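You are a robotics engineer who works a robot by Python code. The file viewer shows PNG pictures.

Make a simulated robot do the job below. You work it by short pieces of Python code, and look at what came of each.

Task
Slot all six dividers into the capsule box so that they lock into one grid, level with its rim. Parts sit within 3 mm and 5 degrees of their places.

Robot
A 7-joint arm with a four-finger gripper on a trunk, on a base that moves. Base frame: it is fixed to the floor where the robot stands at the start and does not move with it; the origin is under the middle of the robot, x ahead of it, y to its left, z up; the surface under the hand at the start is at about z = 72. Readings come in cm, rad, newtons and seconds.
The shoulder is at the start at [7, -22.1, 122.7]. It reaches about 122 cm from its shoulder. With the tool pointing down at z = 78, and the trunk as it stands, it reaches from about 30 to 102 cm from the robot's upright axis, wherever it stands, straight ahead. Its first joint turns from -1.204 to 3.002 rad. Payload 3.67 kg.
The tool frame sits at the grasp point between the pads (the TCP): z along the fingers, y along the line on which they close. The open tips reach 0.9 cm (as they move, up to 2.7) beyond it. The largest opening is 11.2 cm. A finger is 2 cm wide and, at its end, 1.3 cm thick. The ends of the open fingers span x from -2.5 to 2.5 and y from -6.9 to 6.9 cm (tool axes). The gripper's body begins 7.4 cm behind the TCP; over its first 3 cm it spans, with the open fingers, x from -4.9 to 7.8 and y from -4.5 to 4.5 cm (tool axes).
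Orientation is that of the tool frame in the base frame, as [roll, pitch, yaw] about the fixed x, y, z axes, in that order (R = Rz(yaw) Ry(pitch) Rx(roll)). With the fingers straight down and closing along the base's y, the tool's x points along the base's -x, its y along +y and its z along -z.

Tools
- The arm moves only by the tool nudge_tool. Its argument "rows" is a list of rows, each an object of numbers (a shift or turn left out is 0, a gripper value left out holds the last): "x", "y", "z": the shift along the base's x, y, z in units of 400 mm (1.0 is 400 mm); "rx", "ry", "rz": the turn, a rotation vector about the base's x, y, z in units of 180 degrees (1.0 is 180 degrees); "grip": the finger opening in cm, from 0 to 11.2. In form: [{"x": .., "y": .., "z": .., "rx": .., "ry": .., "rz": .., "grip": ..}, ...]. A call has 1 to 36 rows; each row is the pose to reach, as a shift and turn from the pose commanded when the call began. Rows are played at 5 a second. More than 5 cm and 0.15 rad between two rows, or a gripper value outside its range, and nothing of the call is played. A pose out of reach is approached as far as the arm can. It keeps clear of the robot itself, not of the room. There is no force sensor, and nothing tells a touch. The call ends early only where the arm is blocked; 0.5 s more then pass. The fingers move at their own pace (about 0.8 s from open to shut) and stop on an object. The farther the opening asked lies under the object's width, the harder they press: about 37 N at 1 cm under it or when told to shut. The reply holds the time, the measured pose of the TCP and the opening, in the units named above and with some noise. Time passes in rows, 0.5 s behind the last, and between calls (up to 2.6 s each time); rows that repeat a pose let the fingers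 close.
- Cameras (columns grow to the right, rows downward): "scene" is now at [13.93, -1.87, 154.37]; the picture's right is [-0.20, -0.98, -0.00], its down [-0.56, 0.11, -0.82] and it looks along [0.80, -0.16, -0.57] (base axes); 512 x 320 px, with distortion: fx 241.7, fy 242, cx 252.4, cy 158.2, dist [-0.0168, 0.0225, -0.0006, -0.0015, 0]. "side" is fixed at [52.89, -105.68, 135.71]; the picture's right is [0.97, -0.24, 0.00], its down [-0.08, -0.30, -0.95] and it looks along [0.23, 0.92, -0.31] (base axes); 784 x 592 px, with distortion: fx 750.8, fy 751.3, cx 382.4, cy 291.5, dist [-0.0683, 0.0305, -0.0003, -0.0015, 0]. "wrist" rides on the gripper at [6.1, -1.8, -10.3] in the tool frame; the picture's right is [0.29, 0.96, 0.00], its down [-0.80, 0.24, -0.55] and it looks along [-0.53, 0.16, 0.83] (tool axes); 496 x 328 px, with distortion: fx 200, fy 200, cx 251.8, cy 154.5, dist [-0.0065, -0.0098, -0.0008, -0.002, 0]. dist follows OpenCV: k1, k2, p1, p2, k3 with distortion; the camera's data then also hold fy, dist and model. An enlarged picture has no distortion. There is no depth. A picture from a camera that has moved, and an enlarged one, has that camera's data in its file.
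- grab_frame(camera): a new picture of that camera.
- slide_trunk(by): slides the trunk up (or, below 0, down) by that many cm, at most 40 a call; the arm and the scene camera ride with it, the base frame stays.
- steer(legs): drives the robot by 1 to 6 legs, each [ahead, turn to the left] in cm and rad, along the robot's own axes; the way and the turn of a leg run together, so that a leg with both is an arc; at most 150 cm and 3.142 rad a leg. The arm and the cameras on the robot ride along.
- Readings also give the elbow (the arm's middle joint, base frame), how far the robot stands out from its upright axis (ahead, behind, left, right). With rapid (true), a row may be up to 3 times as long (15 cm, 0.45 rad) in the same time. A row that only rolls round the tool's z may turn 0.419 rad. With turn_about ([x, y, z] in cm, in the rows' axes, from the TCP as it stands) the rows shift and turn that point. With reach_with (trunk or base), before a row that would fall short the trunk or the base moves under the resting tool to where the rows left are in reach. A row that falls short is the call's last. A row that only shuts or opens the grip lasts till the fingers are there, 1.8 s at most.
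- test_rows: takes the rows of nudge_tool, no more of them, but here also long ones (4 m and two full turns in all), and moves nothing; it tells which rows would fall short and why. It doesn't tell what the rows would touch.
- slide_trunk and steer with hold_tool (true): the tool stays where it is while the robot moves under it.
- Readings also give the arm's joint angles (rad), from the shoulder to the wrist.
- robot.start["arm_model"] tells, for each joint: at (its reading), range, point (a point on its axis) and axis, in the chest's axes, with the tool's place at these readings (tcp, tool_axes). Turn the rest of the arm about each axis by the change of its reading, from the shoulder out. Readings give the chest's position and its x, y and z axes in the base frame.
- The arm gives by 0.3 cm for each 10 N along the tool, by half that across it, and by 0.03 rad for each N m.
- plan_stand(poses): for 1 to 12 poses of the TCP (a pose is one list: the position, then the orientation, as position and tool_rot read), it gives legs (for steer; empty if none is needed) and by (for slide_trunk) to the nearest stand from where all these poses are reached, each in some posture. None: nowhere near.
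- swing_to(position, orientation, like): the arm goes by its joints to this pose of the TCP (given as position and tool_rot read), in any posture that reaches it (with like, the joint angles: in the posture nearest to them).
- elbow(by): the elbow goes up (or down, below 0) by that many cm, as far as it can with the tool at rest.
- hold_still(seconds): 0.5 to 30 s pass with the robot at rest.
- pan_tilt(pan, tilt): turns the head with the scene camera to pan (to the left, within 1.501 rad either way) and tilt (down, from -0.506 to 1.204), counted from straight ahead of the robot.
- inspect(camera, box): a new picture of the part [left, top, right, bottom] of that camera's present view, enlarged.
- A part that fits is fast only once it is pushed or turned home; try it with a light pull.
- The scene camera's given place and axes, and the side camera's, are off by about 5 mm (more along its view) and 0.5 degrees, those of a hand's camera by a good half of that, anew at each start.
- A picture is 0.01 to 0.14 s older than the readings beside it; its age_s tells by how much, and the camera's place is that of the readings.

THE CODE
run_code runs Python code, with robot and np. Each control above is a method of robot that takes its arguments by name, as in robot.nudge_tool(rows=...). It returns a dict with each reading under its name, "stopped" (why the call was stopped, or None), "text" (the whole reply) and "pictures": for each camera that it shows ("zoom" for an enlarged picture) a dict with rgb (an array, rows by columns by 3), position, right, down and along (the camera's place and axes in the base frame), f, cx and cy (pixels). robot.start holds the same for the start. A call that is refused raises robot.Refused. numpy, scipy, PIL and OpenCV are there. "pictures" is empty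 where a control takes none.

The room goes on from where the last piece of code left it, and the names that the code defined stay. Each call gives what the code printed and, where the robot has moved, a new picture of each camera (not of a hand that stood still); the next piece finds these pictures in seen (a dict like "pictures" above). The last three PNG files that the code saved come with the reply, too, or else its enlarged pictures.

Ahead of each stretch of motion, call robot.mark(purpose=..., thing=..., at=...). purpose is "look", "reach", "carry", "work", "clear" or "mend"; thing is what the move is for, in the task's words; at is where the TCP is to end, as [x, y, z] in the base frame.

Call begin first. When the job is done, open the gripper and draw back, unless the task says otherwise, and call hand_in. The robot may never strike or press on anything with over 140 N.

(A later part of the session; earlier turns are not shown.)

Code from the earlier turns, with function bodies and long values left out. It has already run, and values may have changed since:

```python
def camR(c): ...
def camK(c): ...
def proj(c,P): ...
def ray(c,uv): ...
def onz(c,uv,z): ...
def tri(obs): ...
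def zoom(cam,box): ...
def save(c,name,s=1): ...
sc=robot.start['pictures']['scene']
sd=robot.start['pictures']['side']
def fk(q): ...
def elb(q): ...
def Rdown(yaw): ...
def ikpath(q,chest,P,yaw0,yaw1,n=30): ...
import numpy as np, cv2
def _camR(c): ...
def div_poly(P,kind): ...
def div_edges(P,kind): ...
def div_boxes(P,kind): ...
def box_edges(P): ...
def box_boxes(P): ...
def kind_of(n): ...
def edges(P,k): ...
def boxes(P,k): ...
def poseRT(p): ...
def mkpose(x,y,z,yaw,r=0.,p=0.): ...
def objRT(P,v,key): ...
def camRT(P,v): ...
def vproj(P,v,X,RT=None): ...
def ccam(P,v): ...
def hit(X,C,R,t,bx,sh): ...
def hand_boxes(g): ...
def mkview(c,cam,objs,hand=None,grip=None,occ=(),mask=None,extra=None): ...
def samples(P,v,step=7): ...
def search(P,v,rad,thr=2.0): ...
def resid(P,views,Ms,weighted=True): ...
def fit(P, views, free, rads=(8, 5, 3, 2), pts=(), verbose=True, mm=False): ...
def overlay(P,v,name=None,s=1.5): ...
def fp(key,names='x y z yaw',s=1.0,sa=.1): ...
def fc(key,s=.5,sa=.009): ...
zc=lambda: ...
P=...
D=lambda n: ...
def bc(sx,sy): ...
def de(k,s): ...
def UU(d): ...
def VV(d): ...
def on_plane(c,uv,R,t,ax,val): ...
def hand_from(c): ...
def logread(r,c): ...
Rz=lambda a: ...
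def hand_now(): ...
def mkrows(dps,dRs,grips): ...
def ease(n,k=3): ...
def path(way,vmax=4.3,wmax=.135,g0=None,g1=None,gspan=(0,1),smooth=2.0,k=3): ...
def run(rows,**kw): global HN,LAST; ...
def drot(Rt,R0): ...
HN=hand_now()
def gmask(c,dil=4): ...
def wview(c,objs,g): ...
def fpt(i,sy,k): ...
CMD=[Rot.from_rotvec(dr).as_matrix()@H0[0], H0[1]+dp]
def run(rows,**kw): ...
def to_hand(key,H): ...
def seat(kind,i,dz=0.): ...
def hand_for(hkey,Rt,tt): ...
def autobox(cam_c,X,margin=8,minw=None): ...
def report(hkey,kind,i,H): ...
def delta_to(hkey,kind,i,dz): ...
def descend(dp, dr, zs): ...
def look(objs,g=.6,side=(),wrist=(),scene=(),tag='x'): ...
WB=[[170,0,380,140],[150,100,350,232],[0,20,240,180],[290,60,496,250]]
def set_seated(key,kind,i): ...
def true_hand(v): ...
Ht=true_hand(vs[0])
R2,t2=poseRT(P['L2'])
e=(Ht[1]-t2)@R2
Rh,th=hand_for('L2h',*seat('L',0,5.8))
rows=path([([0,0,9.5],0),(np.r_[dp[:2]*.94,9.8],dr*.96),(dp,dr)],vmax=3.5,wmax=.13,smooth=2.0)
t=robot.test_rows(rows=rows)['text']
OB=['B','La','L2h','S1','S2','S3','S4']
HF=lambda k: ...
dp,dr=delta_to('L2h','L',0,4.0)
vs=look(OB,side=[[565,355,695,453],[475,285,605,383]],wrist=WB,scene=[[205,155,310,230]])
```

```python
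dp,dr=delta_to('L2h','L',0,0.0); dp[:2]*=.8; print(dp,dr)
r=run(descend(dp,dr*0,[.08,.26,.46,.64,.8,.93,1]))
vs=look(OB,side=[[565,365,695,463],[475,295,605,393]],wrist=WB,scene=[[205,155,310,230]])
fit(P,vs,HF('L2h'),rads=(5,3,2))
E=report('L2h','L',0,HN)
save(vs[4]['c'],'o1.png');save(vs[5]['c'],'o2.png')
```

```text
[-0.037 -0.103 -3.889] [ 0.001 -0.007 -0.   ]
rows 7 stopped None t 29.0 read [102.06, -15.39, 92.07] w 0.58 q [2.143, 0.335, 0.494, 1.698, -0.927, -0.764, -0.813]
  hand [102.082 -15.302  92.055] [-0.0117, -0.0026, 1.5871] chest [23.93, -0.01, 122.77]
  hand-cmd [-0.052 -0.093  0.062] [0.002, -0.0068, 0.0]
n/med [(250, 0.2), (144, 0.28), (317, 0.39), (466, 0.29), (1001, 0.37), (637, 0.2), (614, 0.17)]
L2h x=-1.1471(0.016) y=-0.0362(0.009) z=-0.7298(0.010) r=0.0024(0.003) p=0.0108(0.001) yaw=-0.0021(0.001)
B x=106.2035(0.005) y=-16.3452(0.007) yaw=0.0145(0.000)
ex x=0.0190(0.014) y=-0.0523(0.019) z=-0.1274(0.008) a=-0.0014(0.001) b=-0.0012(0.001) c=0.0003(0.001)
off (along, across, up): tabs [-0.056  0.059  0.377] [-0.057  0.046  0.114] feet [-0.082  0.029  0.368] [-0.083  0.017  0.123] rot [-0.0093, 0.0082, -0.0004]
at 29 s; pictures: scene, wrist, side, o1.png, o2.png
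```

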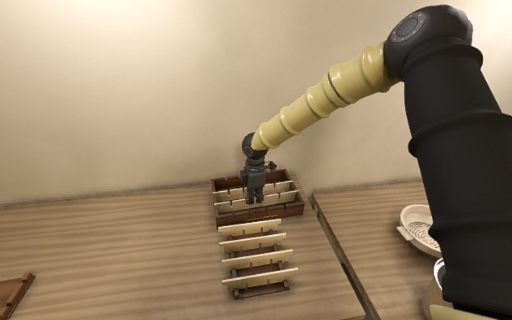

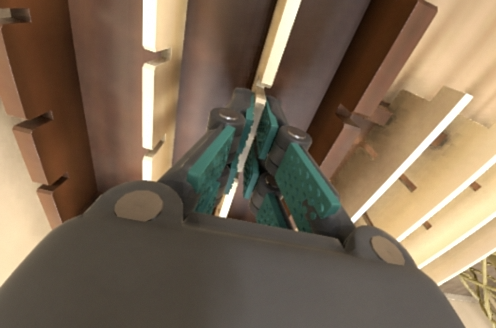

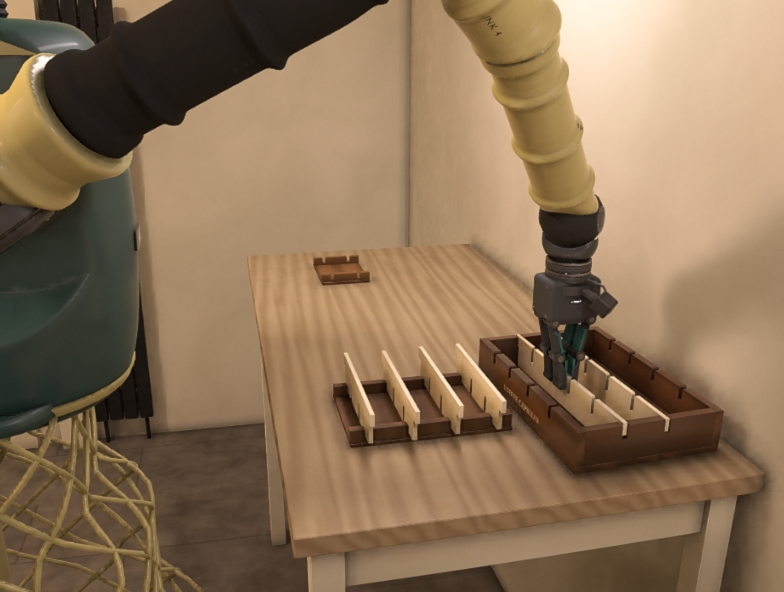

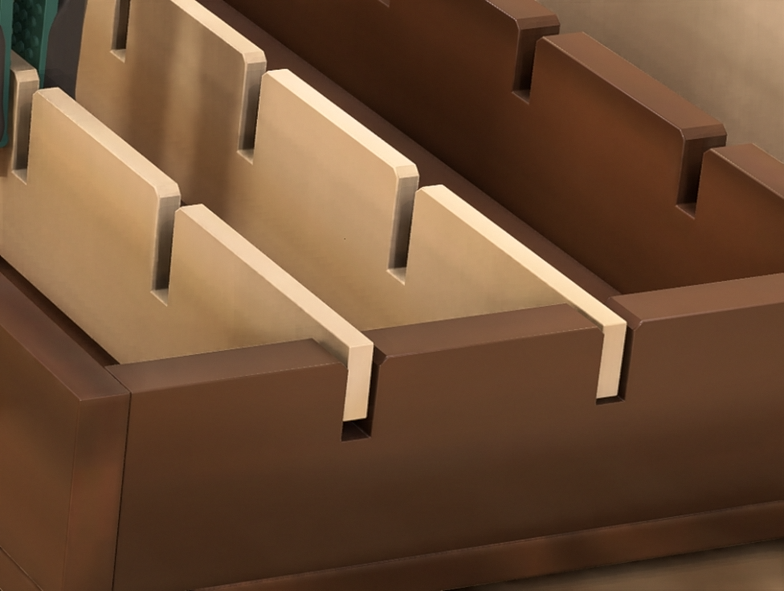

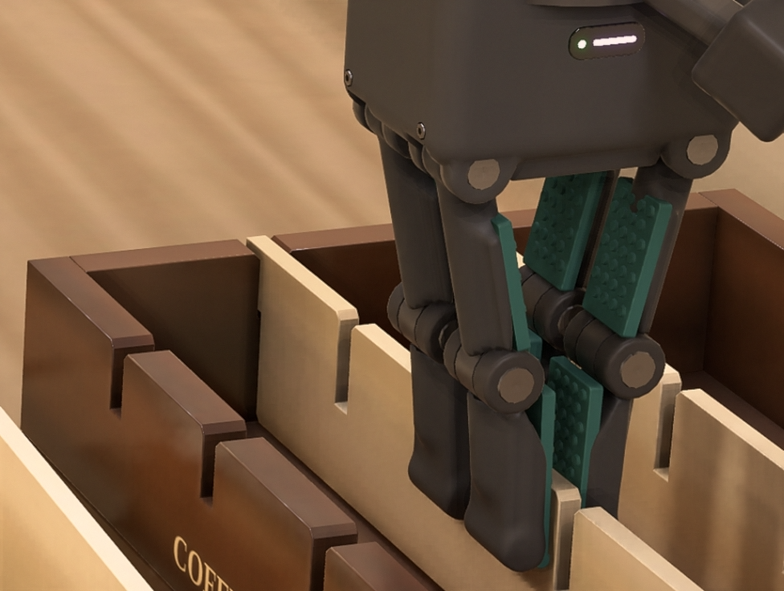

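```python
r=run([dict(z=-.25/40)])
robot.mark(purpose='clear',thing='second long divider',at=(HN[1]+[0,0,6]).tolist())
r=run([dict(grip=3.0)])
set_seated('Lb','L',0)
UC=(P['dim']['u0']+P['dim']['u1'])/2
def reach_S(key,name,up=5.5):
    R,t=poseRT(P[key]); tgt=t+R@np.array([UC,0,0.8]); dp=tgt-HN[1]; dr=drot(R,CMD[0])
    rows=path([([0,0,up],0),(np.r_[dp[:2],dp[2]+up+.5],dr),(dp,dr)],vmax=3.2,wmax=.135,smooth=1.8)
    t_=robot.test_rows(rows=rows)['text']; print(t_); assert 'every row' in t_
    A=np.array([[r_[k] for k in ('x','y','z','rz')] for r_ in rows])*[40,40,40,180]; print(A[:5],A[-6:])
    robot.mark(purpose='reach',thing=name,at=tgt.tolist())
    CMD[1]=HN[1].copy(); run(rows); print('err',(HN[1]-tgt)@R,drot(HN[0],R))
reach_S('S4','first short divider')
OB=['B','La','Lb','S1','S2','S3','S4']
vs=look(OB,g=3,side=[[565,365,695,463],[480,295,610,393],[420,335,550,433]],wrist=WB,scene=[[205,165,310,240]])
fit(P,vs,fp('La','x y z r p yaw',.2,.02)+fp('Lb','x y z r p yaw',.2,.02)+fp('S4','x y yaw',.2,.01)+fp('B','x y yaw',.2,.01)+fc('ex',.1,.002),rads=(5,3,2))
print(seat('L',1)[1],seat('L',0)[1])
Ht=true_hand(vs[0]); R,t=poseRT(P['S4']); print('hand in divider frame',(Ht[1]-t)@R,UC)
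save(vs[4]['c'],'o1.png');overlay(P,vs[0],'o2.png')
```

```text
rows 1 stopped None t 29.5 read [101.91, -15.43, 91.87] w 0.58 q [2.14, 0.34, 0.496, 1.696, -0.925, -0.761, -0.817]
  hand [102.091 -15.361  91.737] [-0.0098, -0.0105, 1.5871] chest [23.92, -0.08, 122.77]
  hand-cmd [-0.042 -0.152 -0.006] [0.01, -0.0048, 0.0]
rows 1 stopped None t 30.2 read [101.99, -15.48, 91.59] w 3.0 q [2.138, 0.333, 0.494, 1.695, -0.927, -0.764, -0.815]
  hand [102.105 -15.351  91.704] [-0.0071, -0.0027, 1.5871] chest [23.92, -0.04, 122.77]
  hand-cmd [-0.028 -0.143 -0.039] [0.0021, -0.0022, -0.0]
every row is in reach
[[ 0.     0.     0.572  0.   ]
 [ 0.     0.     2.097  0.   ]
 [-0.108  0.029  4.468 -0.027]
 [-1.867  0.502  5.581 -0.47 ]
 [-4.627  1.243  5.701 -1.166]] [[ -7.386   1.984   5.822  -1.861]
 [-10.085   2.709   5.876  -2.541]
 [-11.253   3.023   4.278  -2.835]
 [-11.255   3.023   1.896  -2.835]
 [-11.255   3.023   0.467  -2.835]
 [-11.255   3.023  -0.01   -2.835]]
rows 11 stopped None t 32.9 read [90.74, -12.43, 91.77] w 3.0 q [2.258, 0.276, 0.433, 1.976, -0.988, -0.611, -0.559]
  hand [ 90.897 -12.394  91.918] [0.0006, -0.0028, 1.5374] chest [23.97, -0.0, 122.66]
  hand-cmd [ 0.047 -0.066  0.224] [0.0028, -0.0008, -0.0002]
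err [-0.065 -0.049  0.224] [ 0.003 -0.001 -0.   ]
n/med [(276, 0.21), (262, 0.31), (304, 0.33), (394, 0.38), (994, 0.33), (814, 0.31), (751, 0.21), (528, 0.17)]
La x=108.3510(0.033) y=-16.3334(0.048) z=91.1045(0.027) r=-0.0083(0.008) p=-0.0002(0.001) yaw=1.5851(0.001)
Lb x=102.1923(0.022) y=-16.4780(0.032) z=91.1015(0.020) r=-0.0133(0.007) p=0.0003(0.001) yaw=1.5848(0.001)
S4 x=90.8798(0.007) y=-11.4563(0.023) yaw=1.5367(0.001)
B x=106.2041(0.005) y=-16.3501(0.007) yaw=0.0147(0.000)
ex x=0.0373(0.014) y=0.0135(0.021) z=0.0442(0.010) a=0.0000(0.001) b=-0.0032(0.001) c=0.0000(0.001)
[108.421 -16.317  91.078] [102.214 -16.409  91.078]
hand in divider frame [-0.924  0.034  0.995] -0.8865032770003263
at 33 s; pictures: scene, wrist, side, o1.png, o2.png
```

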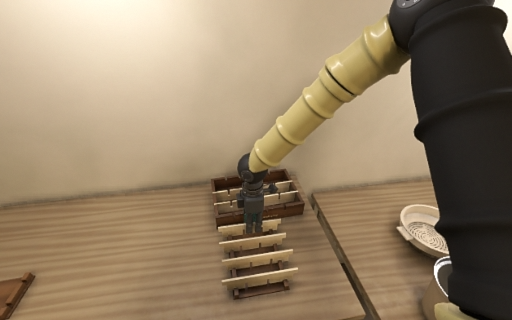

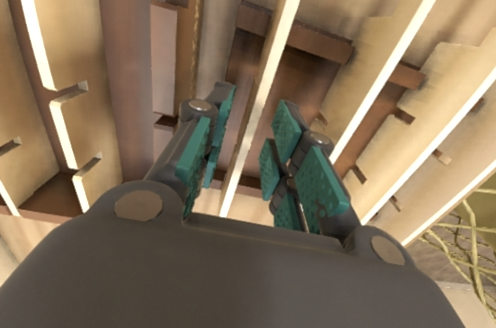

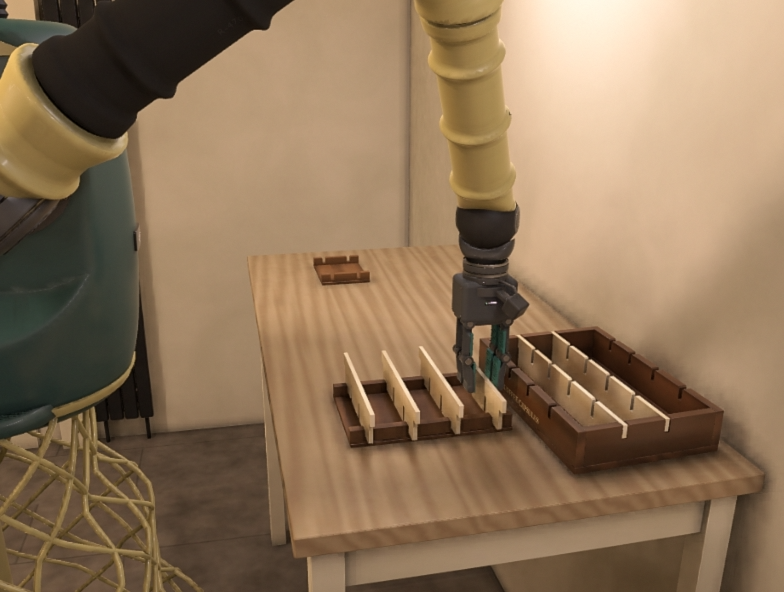

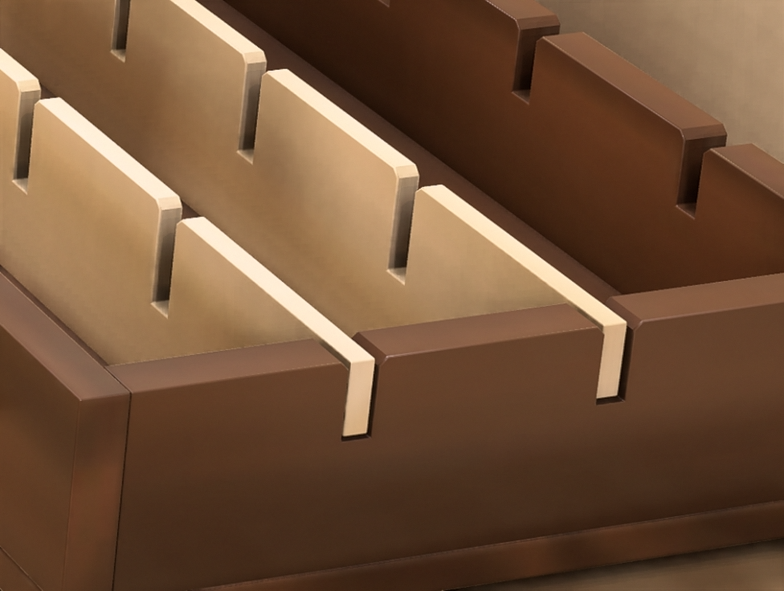

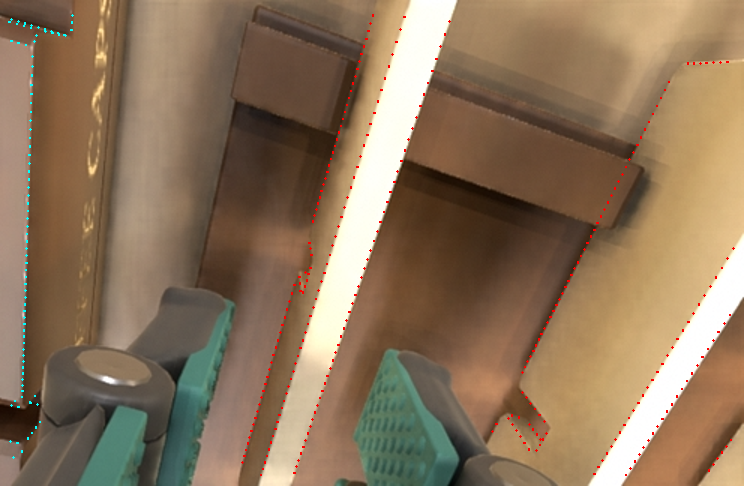

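```python
def grip_S(key,hkey,dp=None):
    if dp is None: run([dict(grip=0.0)])
    else: run(mkrows([dp,dp,dp],[np.zeros(3)]*3,[2.2,1.6,0.0]))
    P[hkey]=to_hand(key,HN); P[hkey].update(y=0.,r=0.,yaw=-.0025); print(P[hkey])
def carry_S(hkey,i,name,up=8.0):
    Rh,th=hand_for(hkey,*seat('S',i,5.8)); CMD[1]=HN[1].copy(); dp=th-CMD[1]; dr=drot(Rh,CMD[0]); print(th,dp,dr)
    rows=path([([0,0,up],0),(np.r_[dp[:2]*.94,up+.3],dr*.96),(dp,dr)],vmax=3.2,wmax=.135,smooth=1.8)
    t=robot.test_rows(rows=rows)['text']; print(t); assert 'every row' in t
    robot.mark(purpose='carry',thing=name,at=(th-[0,0,5.8]).tolist())
    run(rows)
def look_S(hkey,i,rads=(8,5,3,2)):
    R,t=poseRT(P[hkey]); R=HN[0]@R; t=HN[1]+HN[0]@t; Rs,ts=seat('S',i)
    bx=[autobox(sd,[t+R@[s*10.6,0,0],t+R@[s*1,0,0],ts+Rs@[s*10.6,0,-3],ts+Rs@[s*1,0,-3]]) for s in (-1,1)]
    vs=look(OB,side=bx,wrist=WB,scene=[autobox(sc,[[96,0,91],[117,-33,91],[96,-33,88],[117,0,97]]) if False else [205,155,310,230]])
    fit(P,vs,HF(hkey),rads=rads); E=report(hkey,'S',i,HN); return vs,E
grip_S('S4','S4h')
assert .4<LAST['gripper_width']<.8
carry_S('S4h',3,'first short divider')
OB=['B','La','Lb','S1','S2','S3','S4h']
vs,E=look_S('S4h',3)
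overlay(P,vs[4],'o1.png');overlay(P,vs[5],'o2.png');overlay(P,vs[0],'o3.png',2)
```

```text
rows 1 stopped None t 33.4 read [90.77, -12.47, 91.73] w 0.6 q [2.258, 0.276, 0.431, 1.976, -0.988, -0.609, -0.559]
  hand [ 90.926 -12.433  91.879] [0.0007, -0.0029, 1.5374] chest [23.99, -0.01, 122.66]
  hand-cmd [ 0.075 -0.105  0.186] [0.0029, -0.0007, -0.0002]
{'x': np.float64(0.9713672272733019), 'y': 0.0, 'z': np.float64(-0.9884625958628738), 'r': 0.0, 'p': np.float64(0.002942257081888444), 'yaw': -0.0025}
[105.084  -6.459  97.863] [14.158  5.973  5.984] [ 0.001 -0.003 -1.52 ]
every row is in reach
rows 17 stopped None t 37.2 read [104.77, -6.51, 97.66] w 0.6 q [2.258, 0.0, 0.314, 1.58, -0.372, -0.737, 0.464]
  hand [104.994  -6.437  97.822] [-0.0031, -0.0028, 0.019] chest [23.95, -0.1, 122.81]
  hand-cmd [-0.09   0.022 -0.042] [-0.0031, 0.0, 0.0017]
n/med [(325, 0.19), (145, 0.18), (441, 0.27), (104, 0.15), (854, 0.27), (821, 0.34), (591, 0.15)]
S4h x=0.9771(0.012) y=0.0481(0.017) z=-1.0004(0.009) r=-0.0096(0.003) p=0.0028(0.001) yaw=-0.0024(0.001)
B x=106.2019(0.008) y=-16.3445(0.011) yaw=0.0139(0.001)
ex x=0.0471(0.025) y=0.0018(0.027) z=0.0741(0.020) a=-0.0001(0.001) b=-0.0005(0.001) c=-0.0003(0.001)
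off (along, across, up): tabs [-0.09   0.013  5.745] [-0.09   0.071  5.747] feet [-0.09  -0.024  5.746] [-0.09   0.028  5.747] rot [-0.0127, -0.0001, 0.0027]
at 37 s; pictures: scene, wrist, side, o1.png, o2.png, o3.png
```

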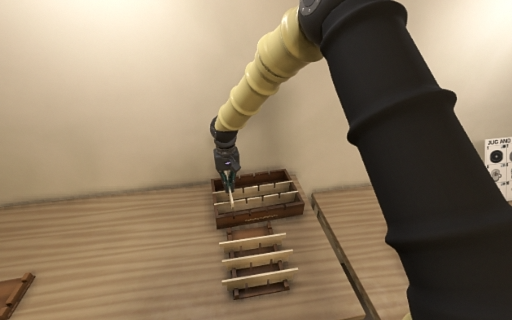

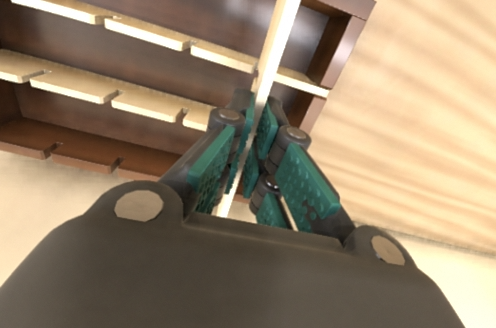

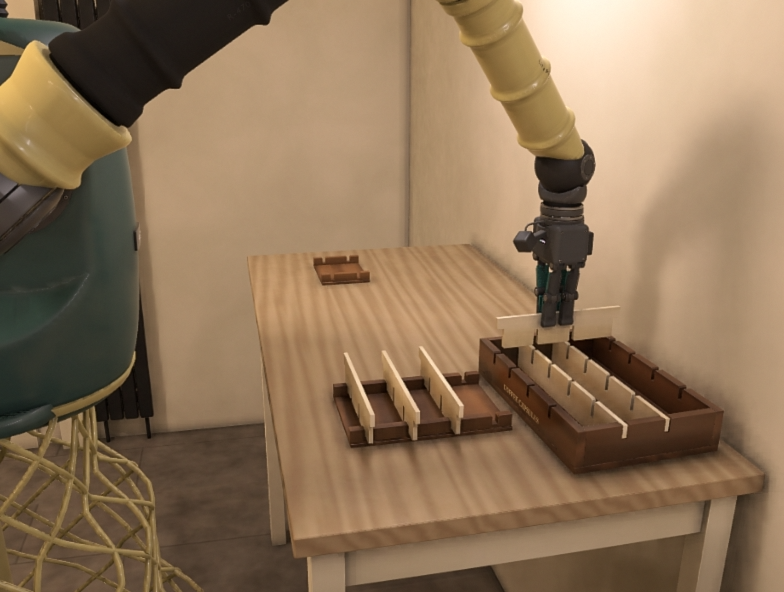

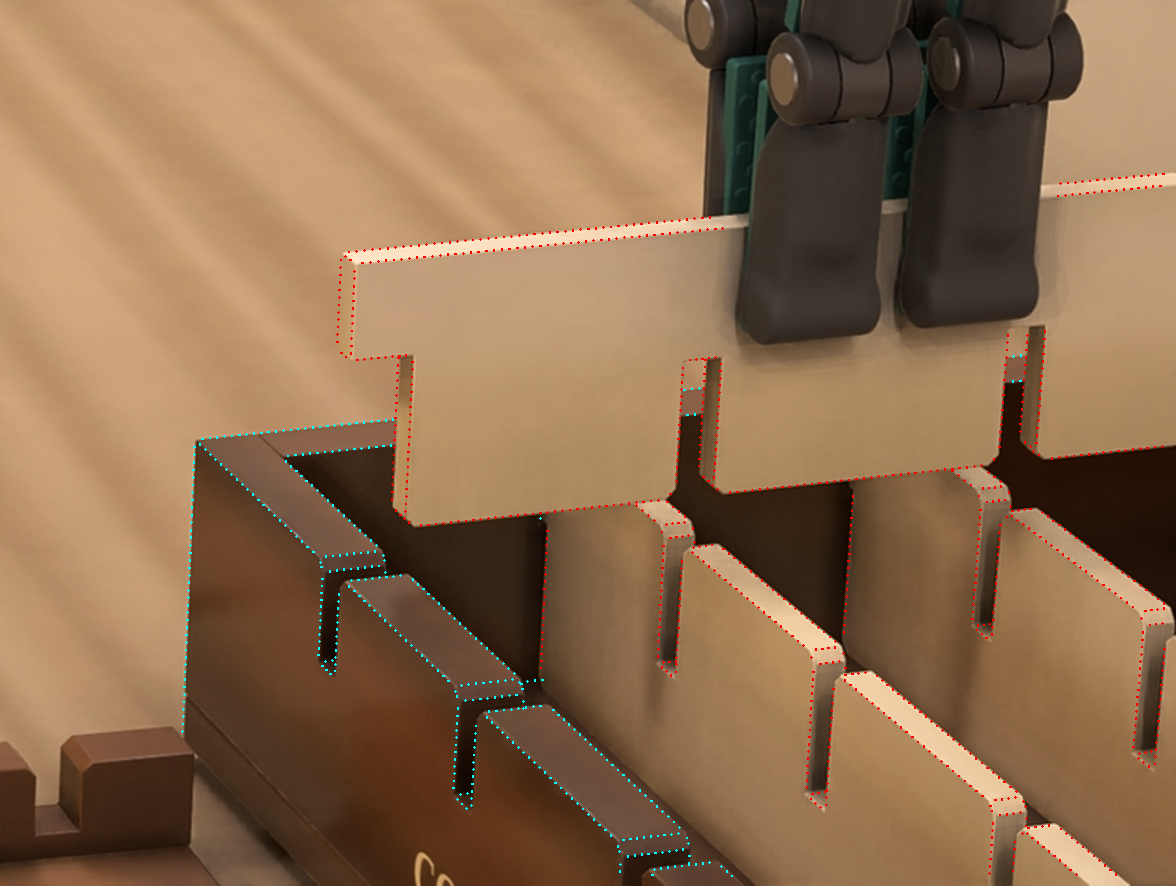

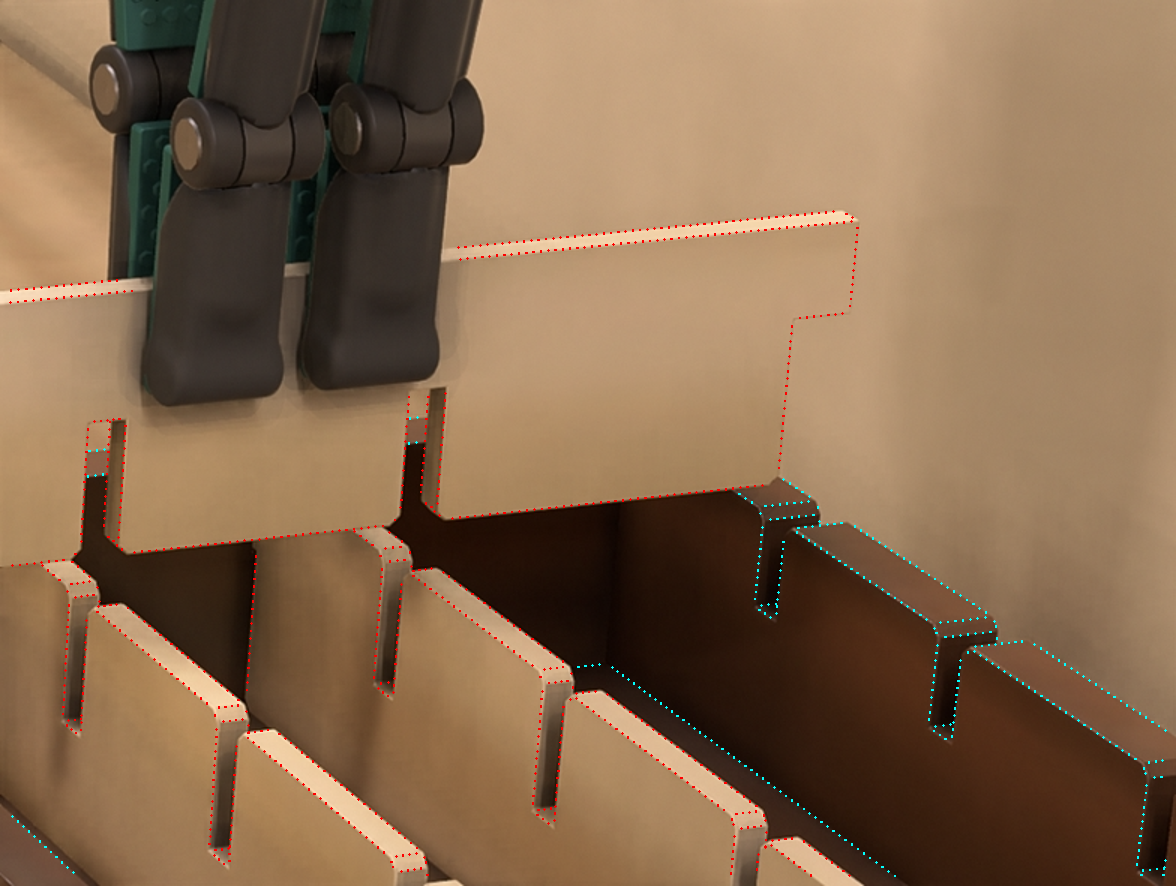

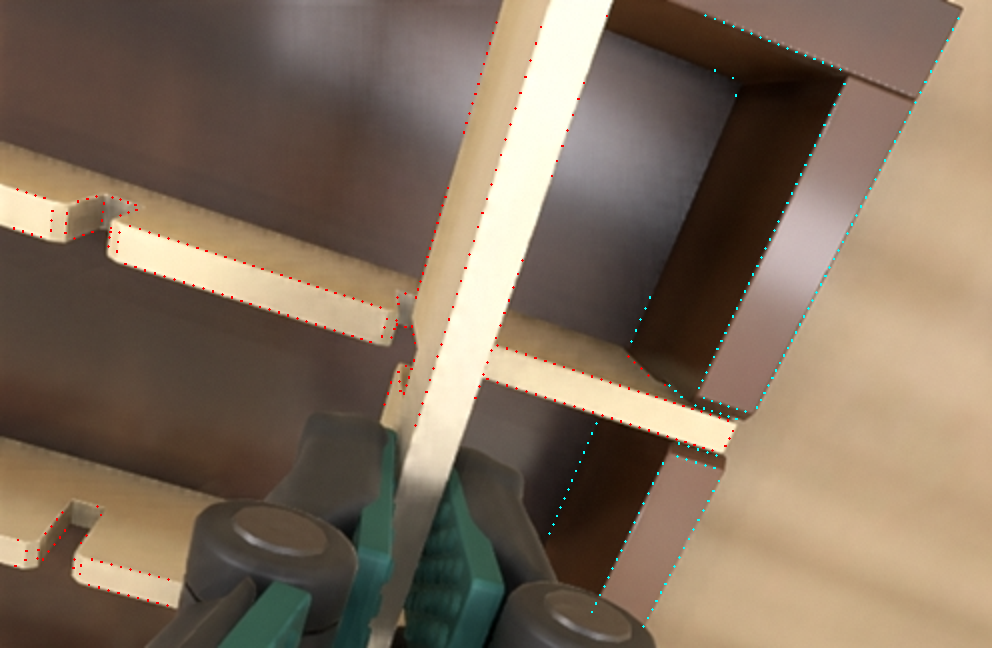

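```python
def step_S(hkey,i,dz,zs,gain=1.,rot=1.):
    Rs,ts=seat('S',i,dz); Rh,th=hand_for(hkey,Rs,ts+np.array([-.03,-.02,0])); 
    R,t=poseRT(P[hkey]); c=np.array([0,0,-3.5]); cur=HN[1]+HN[0]@(t+R@c); dp=(ts+np.array([-.03,-.02,0])+Rs@c)-cur; dr=drot(Rh,HN[0])*rot
    dp[:2]*=gain; print('step',dp,dr); return run(descend(dp,dr,zs))
step_S('S4h',3,2.8,[.08,.28,.55,.82,1],rot=.4)
vs,E=look_S('S4h',3,(5,3,2))
save(vs[4]['c'],'o1.png')
```

```text
step [ 0.06  -0.039 -2.946] [ 0.005  0.    -0.001]
rows 5 stopped None t 38.6 read [104.98, -6.52, 94.84] w 0.6 q [2.218, -0.005, 0.305, 1.573, -0.374, -0.698, 0.463]
  hand [105.143  -6.422  94.857] [0.0043, -0.0048, 0.0188] chest [23.94, -0.12, 122.81]
  hand-cmd [-0.001  0.076 -0.06 ] [-0.0007, -0.0019, 0.0026]
n/med [(315, 0.16), (162, 0.29), (357, 0.45), (127, 0.18), (740, 0.3), (813, 0.43), (555, 0.17)]
S4h x=0.9084(0.015) y=0.0556(0.016) z=-0.9688(0.009) r=-0.0053(0.004) p=0.0032(0.001) yaw=-0.0021(0.002)
B x=106.1987(0.007) y=-16.3543(0.011) yaw=0.0143(0.001)
ex x=0.0557(0.025) y=-0.0063(0.023) z=0.0399(0.019) a=0.0003(0.001) b=-0.0012(0.001) c=-0.0009(0.001)
off (along, across, up): tabs [0.002 0.075 2.798] [0.002 0.125 2.832] feet [0.007 0.074 2.8  ] [0.007 0.12  2.83 ] rot [-0.001, -0.0016, 0.0024]
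at 39 s; pictures: scene, wrist, side, o1.png
```

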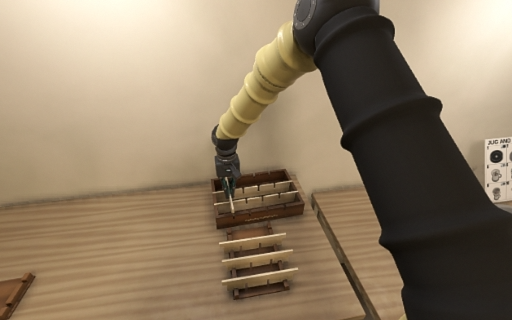

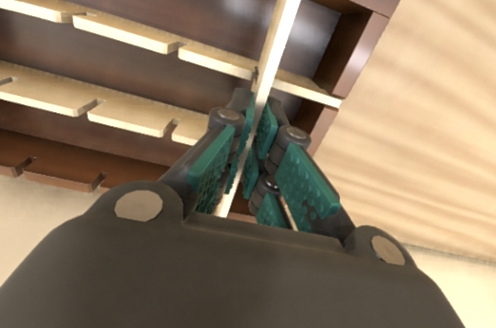

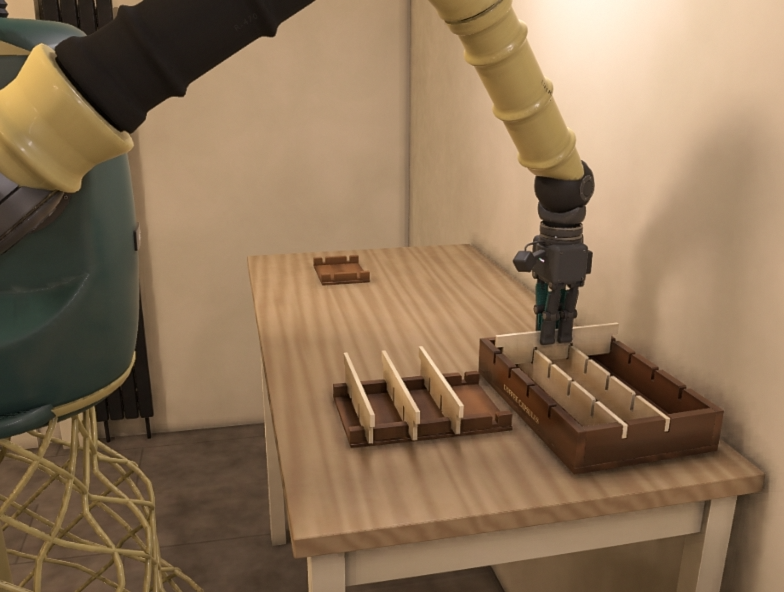

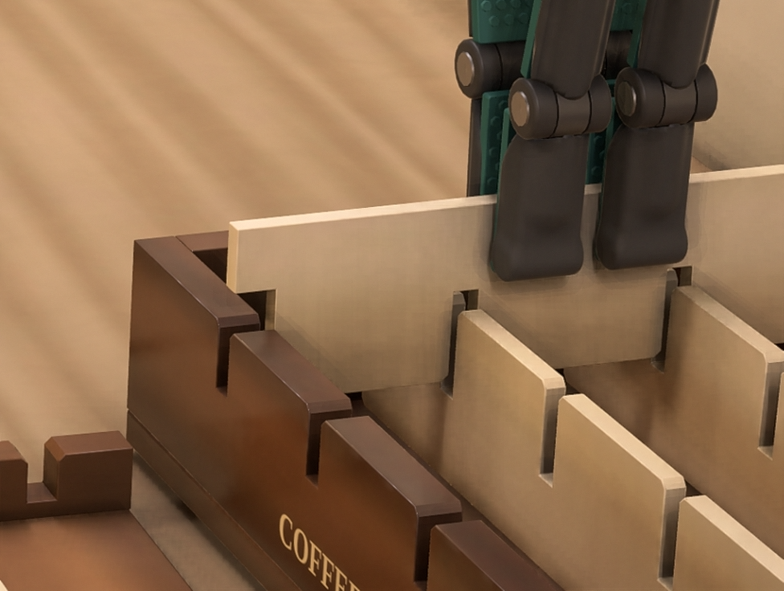

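```python
step_S('S4h',3,0.0,[.07,.22,.42,.64,.86,1],gain=.8,rot=0)
vs,E=look_S('S4h',3,(5,3,2))
save(vs[4]['c'],'o1.png');save(vs[5]['c'],'o2.png')
```

```text
step [-0.027 -0.095 -2.815] [ 0.  0. -0.]
rows 6 stopped None t 40.4 read [104.91, -6.56, 91.95] w 0.6 q [2.18, -0.014, 0.293, 1.566, -0.375, -0.665, 0.463]
  hand [105.137  -6.441  92.107] [0.0048, -0.0031, 0.0181] chest [23.93, -0.1, 122.81]
  hand-cmd [0.02  0.151 0.006] [-0.0003, -0.0002, 0.002]
n/med [(247, 0.14), (168, 0.24), (318, 0.28), (140, 0.26), (784, 0.32), (897, 0.27), (534, 0.14)]
S4h x=0.8452(0.024) y=-0.0358(0.016) z=-1.0050(0.010) r=0.0038(0.011) p=0.0019(0.001) yaw=-0.0028(0.002)
B x=106.2076(0.006) y=-16.3536(0.011) yaw=0.0145(0.001)
ex x=-0.0042(0.025) y=-0.0730(0.020) z=0.0287(0.018) a=-0.0009(0.002) b=-0.0006(0.001) c=-0.0001(0.001)
off (along, across, up): tabs [-0.077 -0.004  0.015] [-0.077  0.015  0.04 ] feet [-0.073  0.024  0.017] [-0.073  0.041  0.038] rot [0.0086, -0.0012, 0.0009]
at 40 s; pictures: scene, wrist, side, o1.png, o2.png
```

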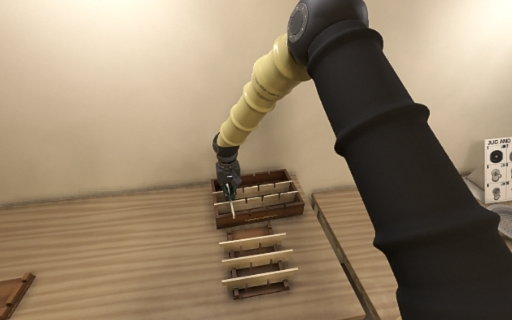

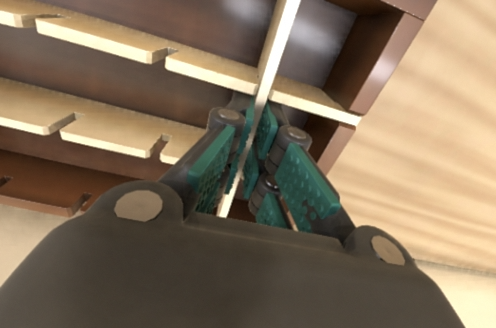

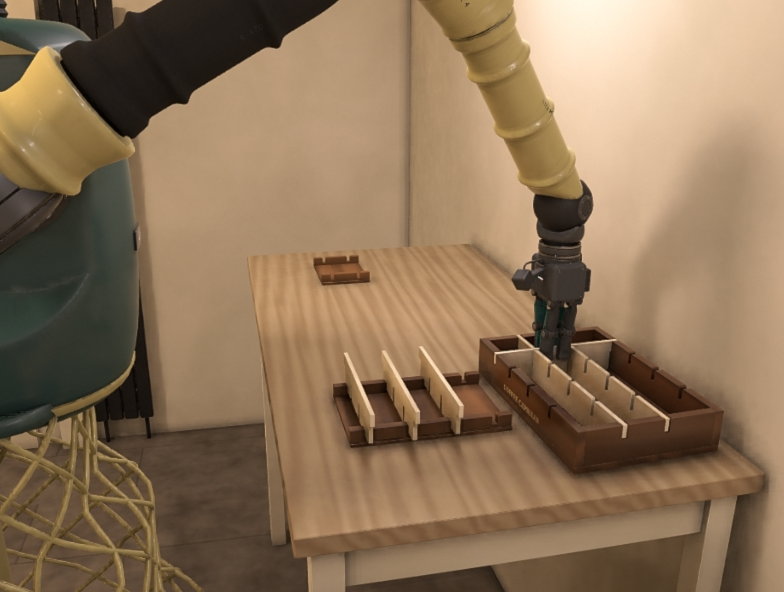

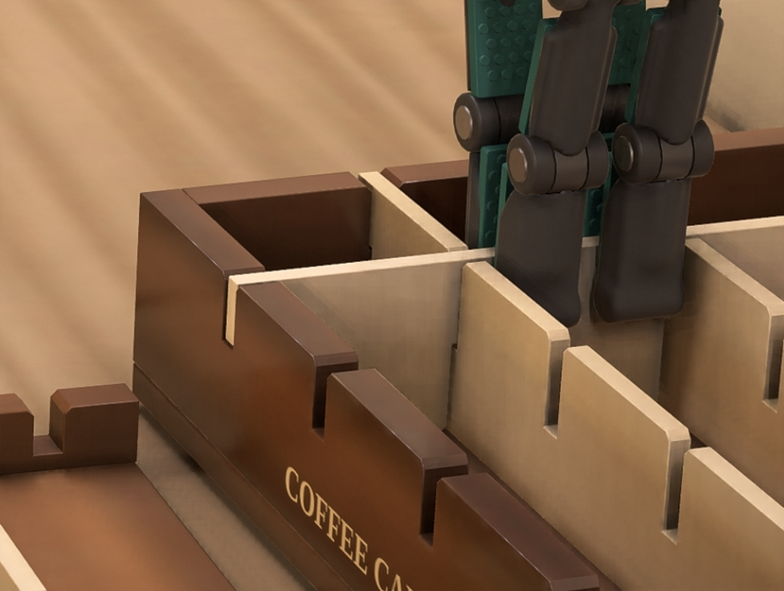

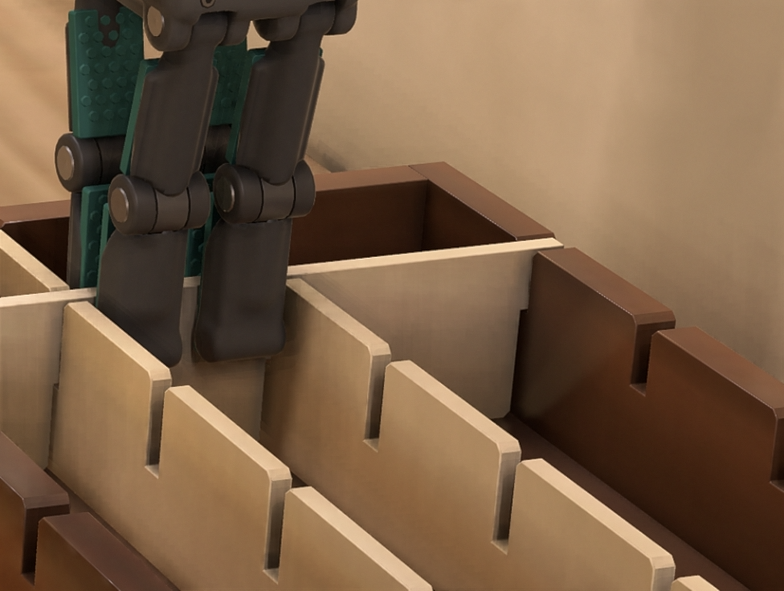

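```python
def release(name):
    robot.mark(purpose='clear',thing=name,at=(HN[1]+[0,0,6]).tolist()); run([dict(grip=3.0)])
def check_grasp(key,last):
    R,t=poseRT(P[key]); R2,t2=poseRT(P[last])
    bx=[autobox(sd,[t+R@[s*10.6,0,0],t,t+R@[s*9,0,-4.9]]) for s in (-1,1)]+[autobox(sd,[t2+R2@[-10.6,0,-2],t2+R2@[10.6,0,0]])]
    vs=look(OB,g=3,side=bx,wrist=WB,scene=[[205,165,310,240]])
    fit(P,vs,fp(last,'x y z r p yaw',.1,.01)+fp(key,'x y yaw',.2,.01)+fp('B','x y yaw',.2,.01)+fc('ex',.1,.002),rads=(6,3,2))
    Ht=true_hand(vs[0]); R,t=poseRT(P[key]); e=(Ht[1]-t)@R-[UC,0,.85]; print('grasp error',e); return vs,e,R
release('first short divider'); set_seated('Sa','S',3)
reach_S('S3','second short divider',up=6.0)
OB=['B','La','Lb','Sa','S1','S2','S3']
vs,e,R=check_grasp('S3','Sa'); print(seat('S',3)[1])
save(vs[6]['c'],'o1.png');overlay(P,vs[0],'o2.png')
```

```text
rows 1 stopped None t 40.9 read [104.94, -6.59, 91.91] w 2.99 q [2.18, -0.014, 0.293, 1.564, -0.375, -0.665, 0.463]
  hand [105.161  -6.477  92.075] [0.0052, -0.0025, 0.0181] chest [23.94, -0.11, 122.81]
  hand-cmd [ 0.044  0.115 -0.027] [0.0002, 0.0004, 0.0019]
every row is in reach
[[  0.      0.      0.632   0.   ]
 [  0.      0.      2.319   0.   ]
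 [ -0.059  -0.011   4.948  -0.27 ]
 [ -1.171  -0.223   6.006  -5.369]
 [ -2.838  -0.541   6.015 -13.012]] [[-17.841  -3.398   6.096 -81.799]
 [-19.494  -3.713   6.079 -89.378]
 [-20.248  -3.857   4.351 -92.835]
 [-20.249  -3.857   1.717 -92.838]
 [-20.249  -3.857   0.136 -92.838]
 [-20.249  -3.857  -0.391 -92.838]]
rows 19 stopped None t 45.1 read [84.71, -10.48, 91.53] w 2.99 q [2.423, -0.225, 0.112, 2.11, 0.312, -0.305, 1.538]
  hand [ 84.771 -10.27   91.61 ] [-0.0016, -0.0021, -1.6057] chest [23.93, -0.09, 122.78]
  hand-cmd [-0.141  0.064 -0.075] [-0.002, 0.0014, -0.0015]
err [-0.06  -0.143 -0.075] [-0.002  0.001 -0.001]
n/med [(171, 0.22), (200, 0.28), (351, 0.22), (432, 0.36), (397, 0.32), (612, 0.19), (1160, 0.23), (424, 0.18)]
Sa x=106.0101(0.018) y=-6.4466(0.022) z=91.0997(0.012) r=0.0026(0.007) p=-0.0001(0.001) yaw=0.0167(0.002)
S3 x=84.8849(0.006) y=-11.2388(0.025) yaw=-1.6042(0.001)
B x=106.2082(0.008) y=-16.3525(0.011) yaw=0.0144(0.001)
ex x=0.0841(0.015) y=0.0675(0.022) z=0.0392(0.010) a=-0.0008(0.001) b=-0.0015(0.001) c=0.0006(0.001)
grasp error [-0.04  -0.029 -0.125]
[106.066  -6.445  91.078]
at 45 s; pictures: scene, wrist, side, o1.png, o2.png
```

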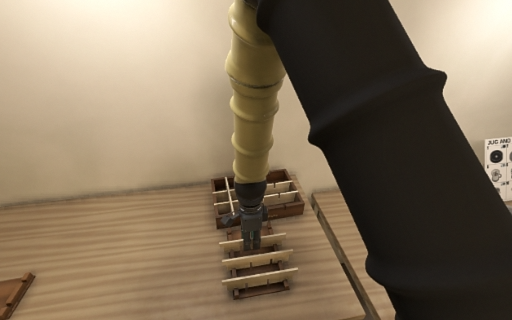

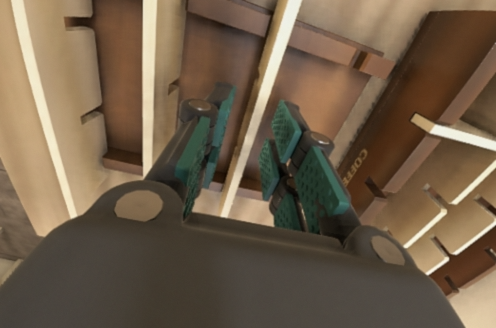

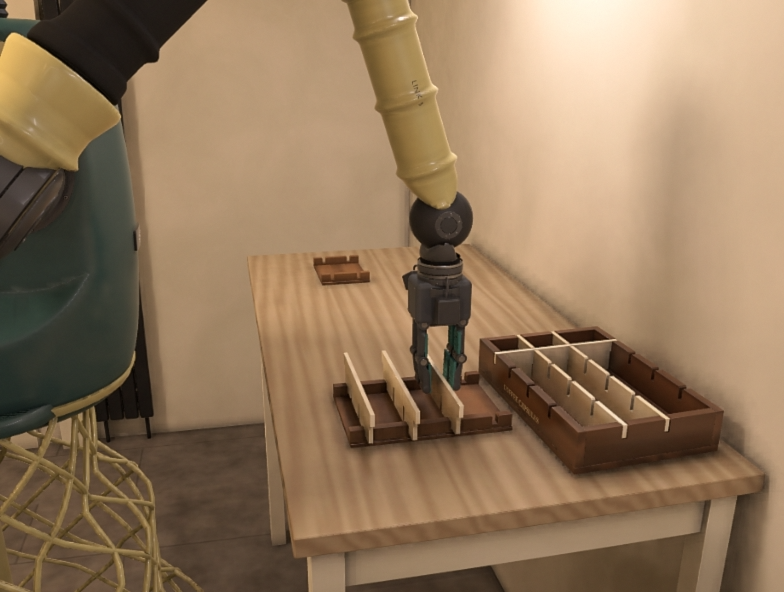

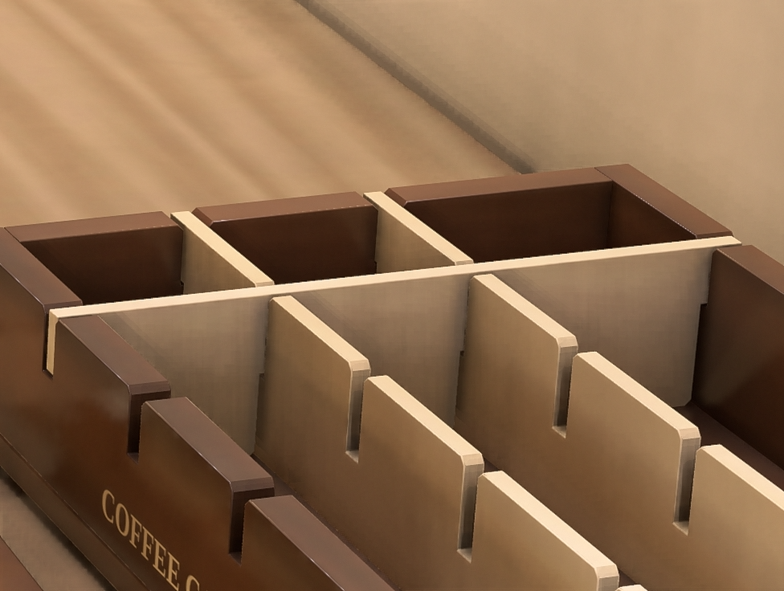

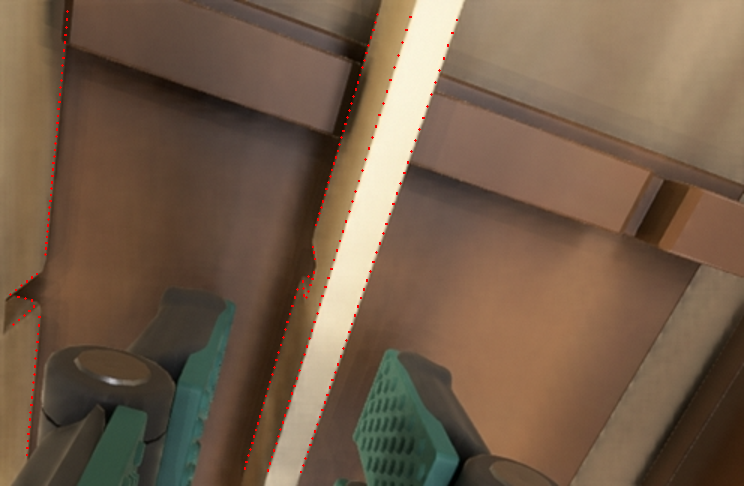

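```python
grip_S('S3','S3h')
assert .4<LAST['gripper_width']<.8
carry_S('S3h',2,'second short divider')
OB=['B','La','Lb','Sa','S1','S2','S3h']
vs,E=look_S('S3h',2)
overlay(P,vs[4],'o1.png');overlay(P,vs[0],'o2.png',1.5)
```

```text
rows 1 stopped None t 45.9 read [84.73, -10.51, 91.51] w 0.61 q [2.423, -0.223, 0.112, 2.108, 0.312, -0.305, 1.538]
  hand [ 84.783 -10.294  91.596] [-0.0015, -0.0015, -1.6055] chest [23.93, -0.1, 122.78]
  hand-cmd [-0.129  0.04  -0.088] [-0.0015, 0.0013, -0.0013]
{'x': np.float64(0.9394900790178756), 'y': 0.0, 'z': np.float64(-0.7131069554826468), 'r': 0.0, 'p': np.float64(0.001518566781246955), 'yaw': -0.0025}
[105.207 -12.164  97.589] [20.424 -1.87   5.993] [-0.001 -0.001  1.621]
every row is in reach
rows 18 stopped None t 49.9 read [105.23, -12.32, 97.37] w 0.61 q [2.262, 0.079, 0.279, 1.6, -0.405, -0.726, 0.415]
  hand [105.267 -12.179  97.546] [-0.0, -0.0044, 0.0151] chest [23.95, -0.12, 122.78]
  hand-cmd [ 0.06  -0.015 -0.043] [0.0, -0.0029, -0.0018]
n/med [(398, 0.15), (199, 0.25), (432, 0.28), (213, 0.22), (938, 0.28), (802, 0.34), (622, 0.14)]
S3h x=0.9294(0.012) y=-0.0986(0.017) z=-0.6885(0.009) r=-0.0061(0.003) p=0.0020(0.001) yaw=-0.0021(0.002)
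B x=106.2015(0.006) y=-16.3592(0.011) yaw=0.0142(0.001)
ex x=-0.0805(0.025) y=-0.0144(0.025) z=0.0516(0.015) a=-0.0008(0.001) b=0.0002(0.001) c=-0.0001(0.001)
off (along, across, up): tabs [ 0.062 -0.108  5.759] [ 0.062 -0.133  5.81 ] feet [ 0.069 -0.129  5.762] [ 0.069 -0.151  5.807] rot [-0.0062, -0.0024, -0.0012]
at 50 s; pictures: scene, wrist, side, o1.png, o2.png
```

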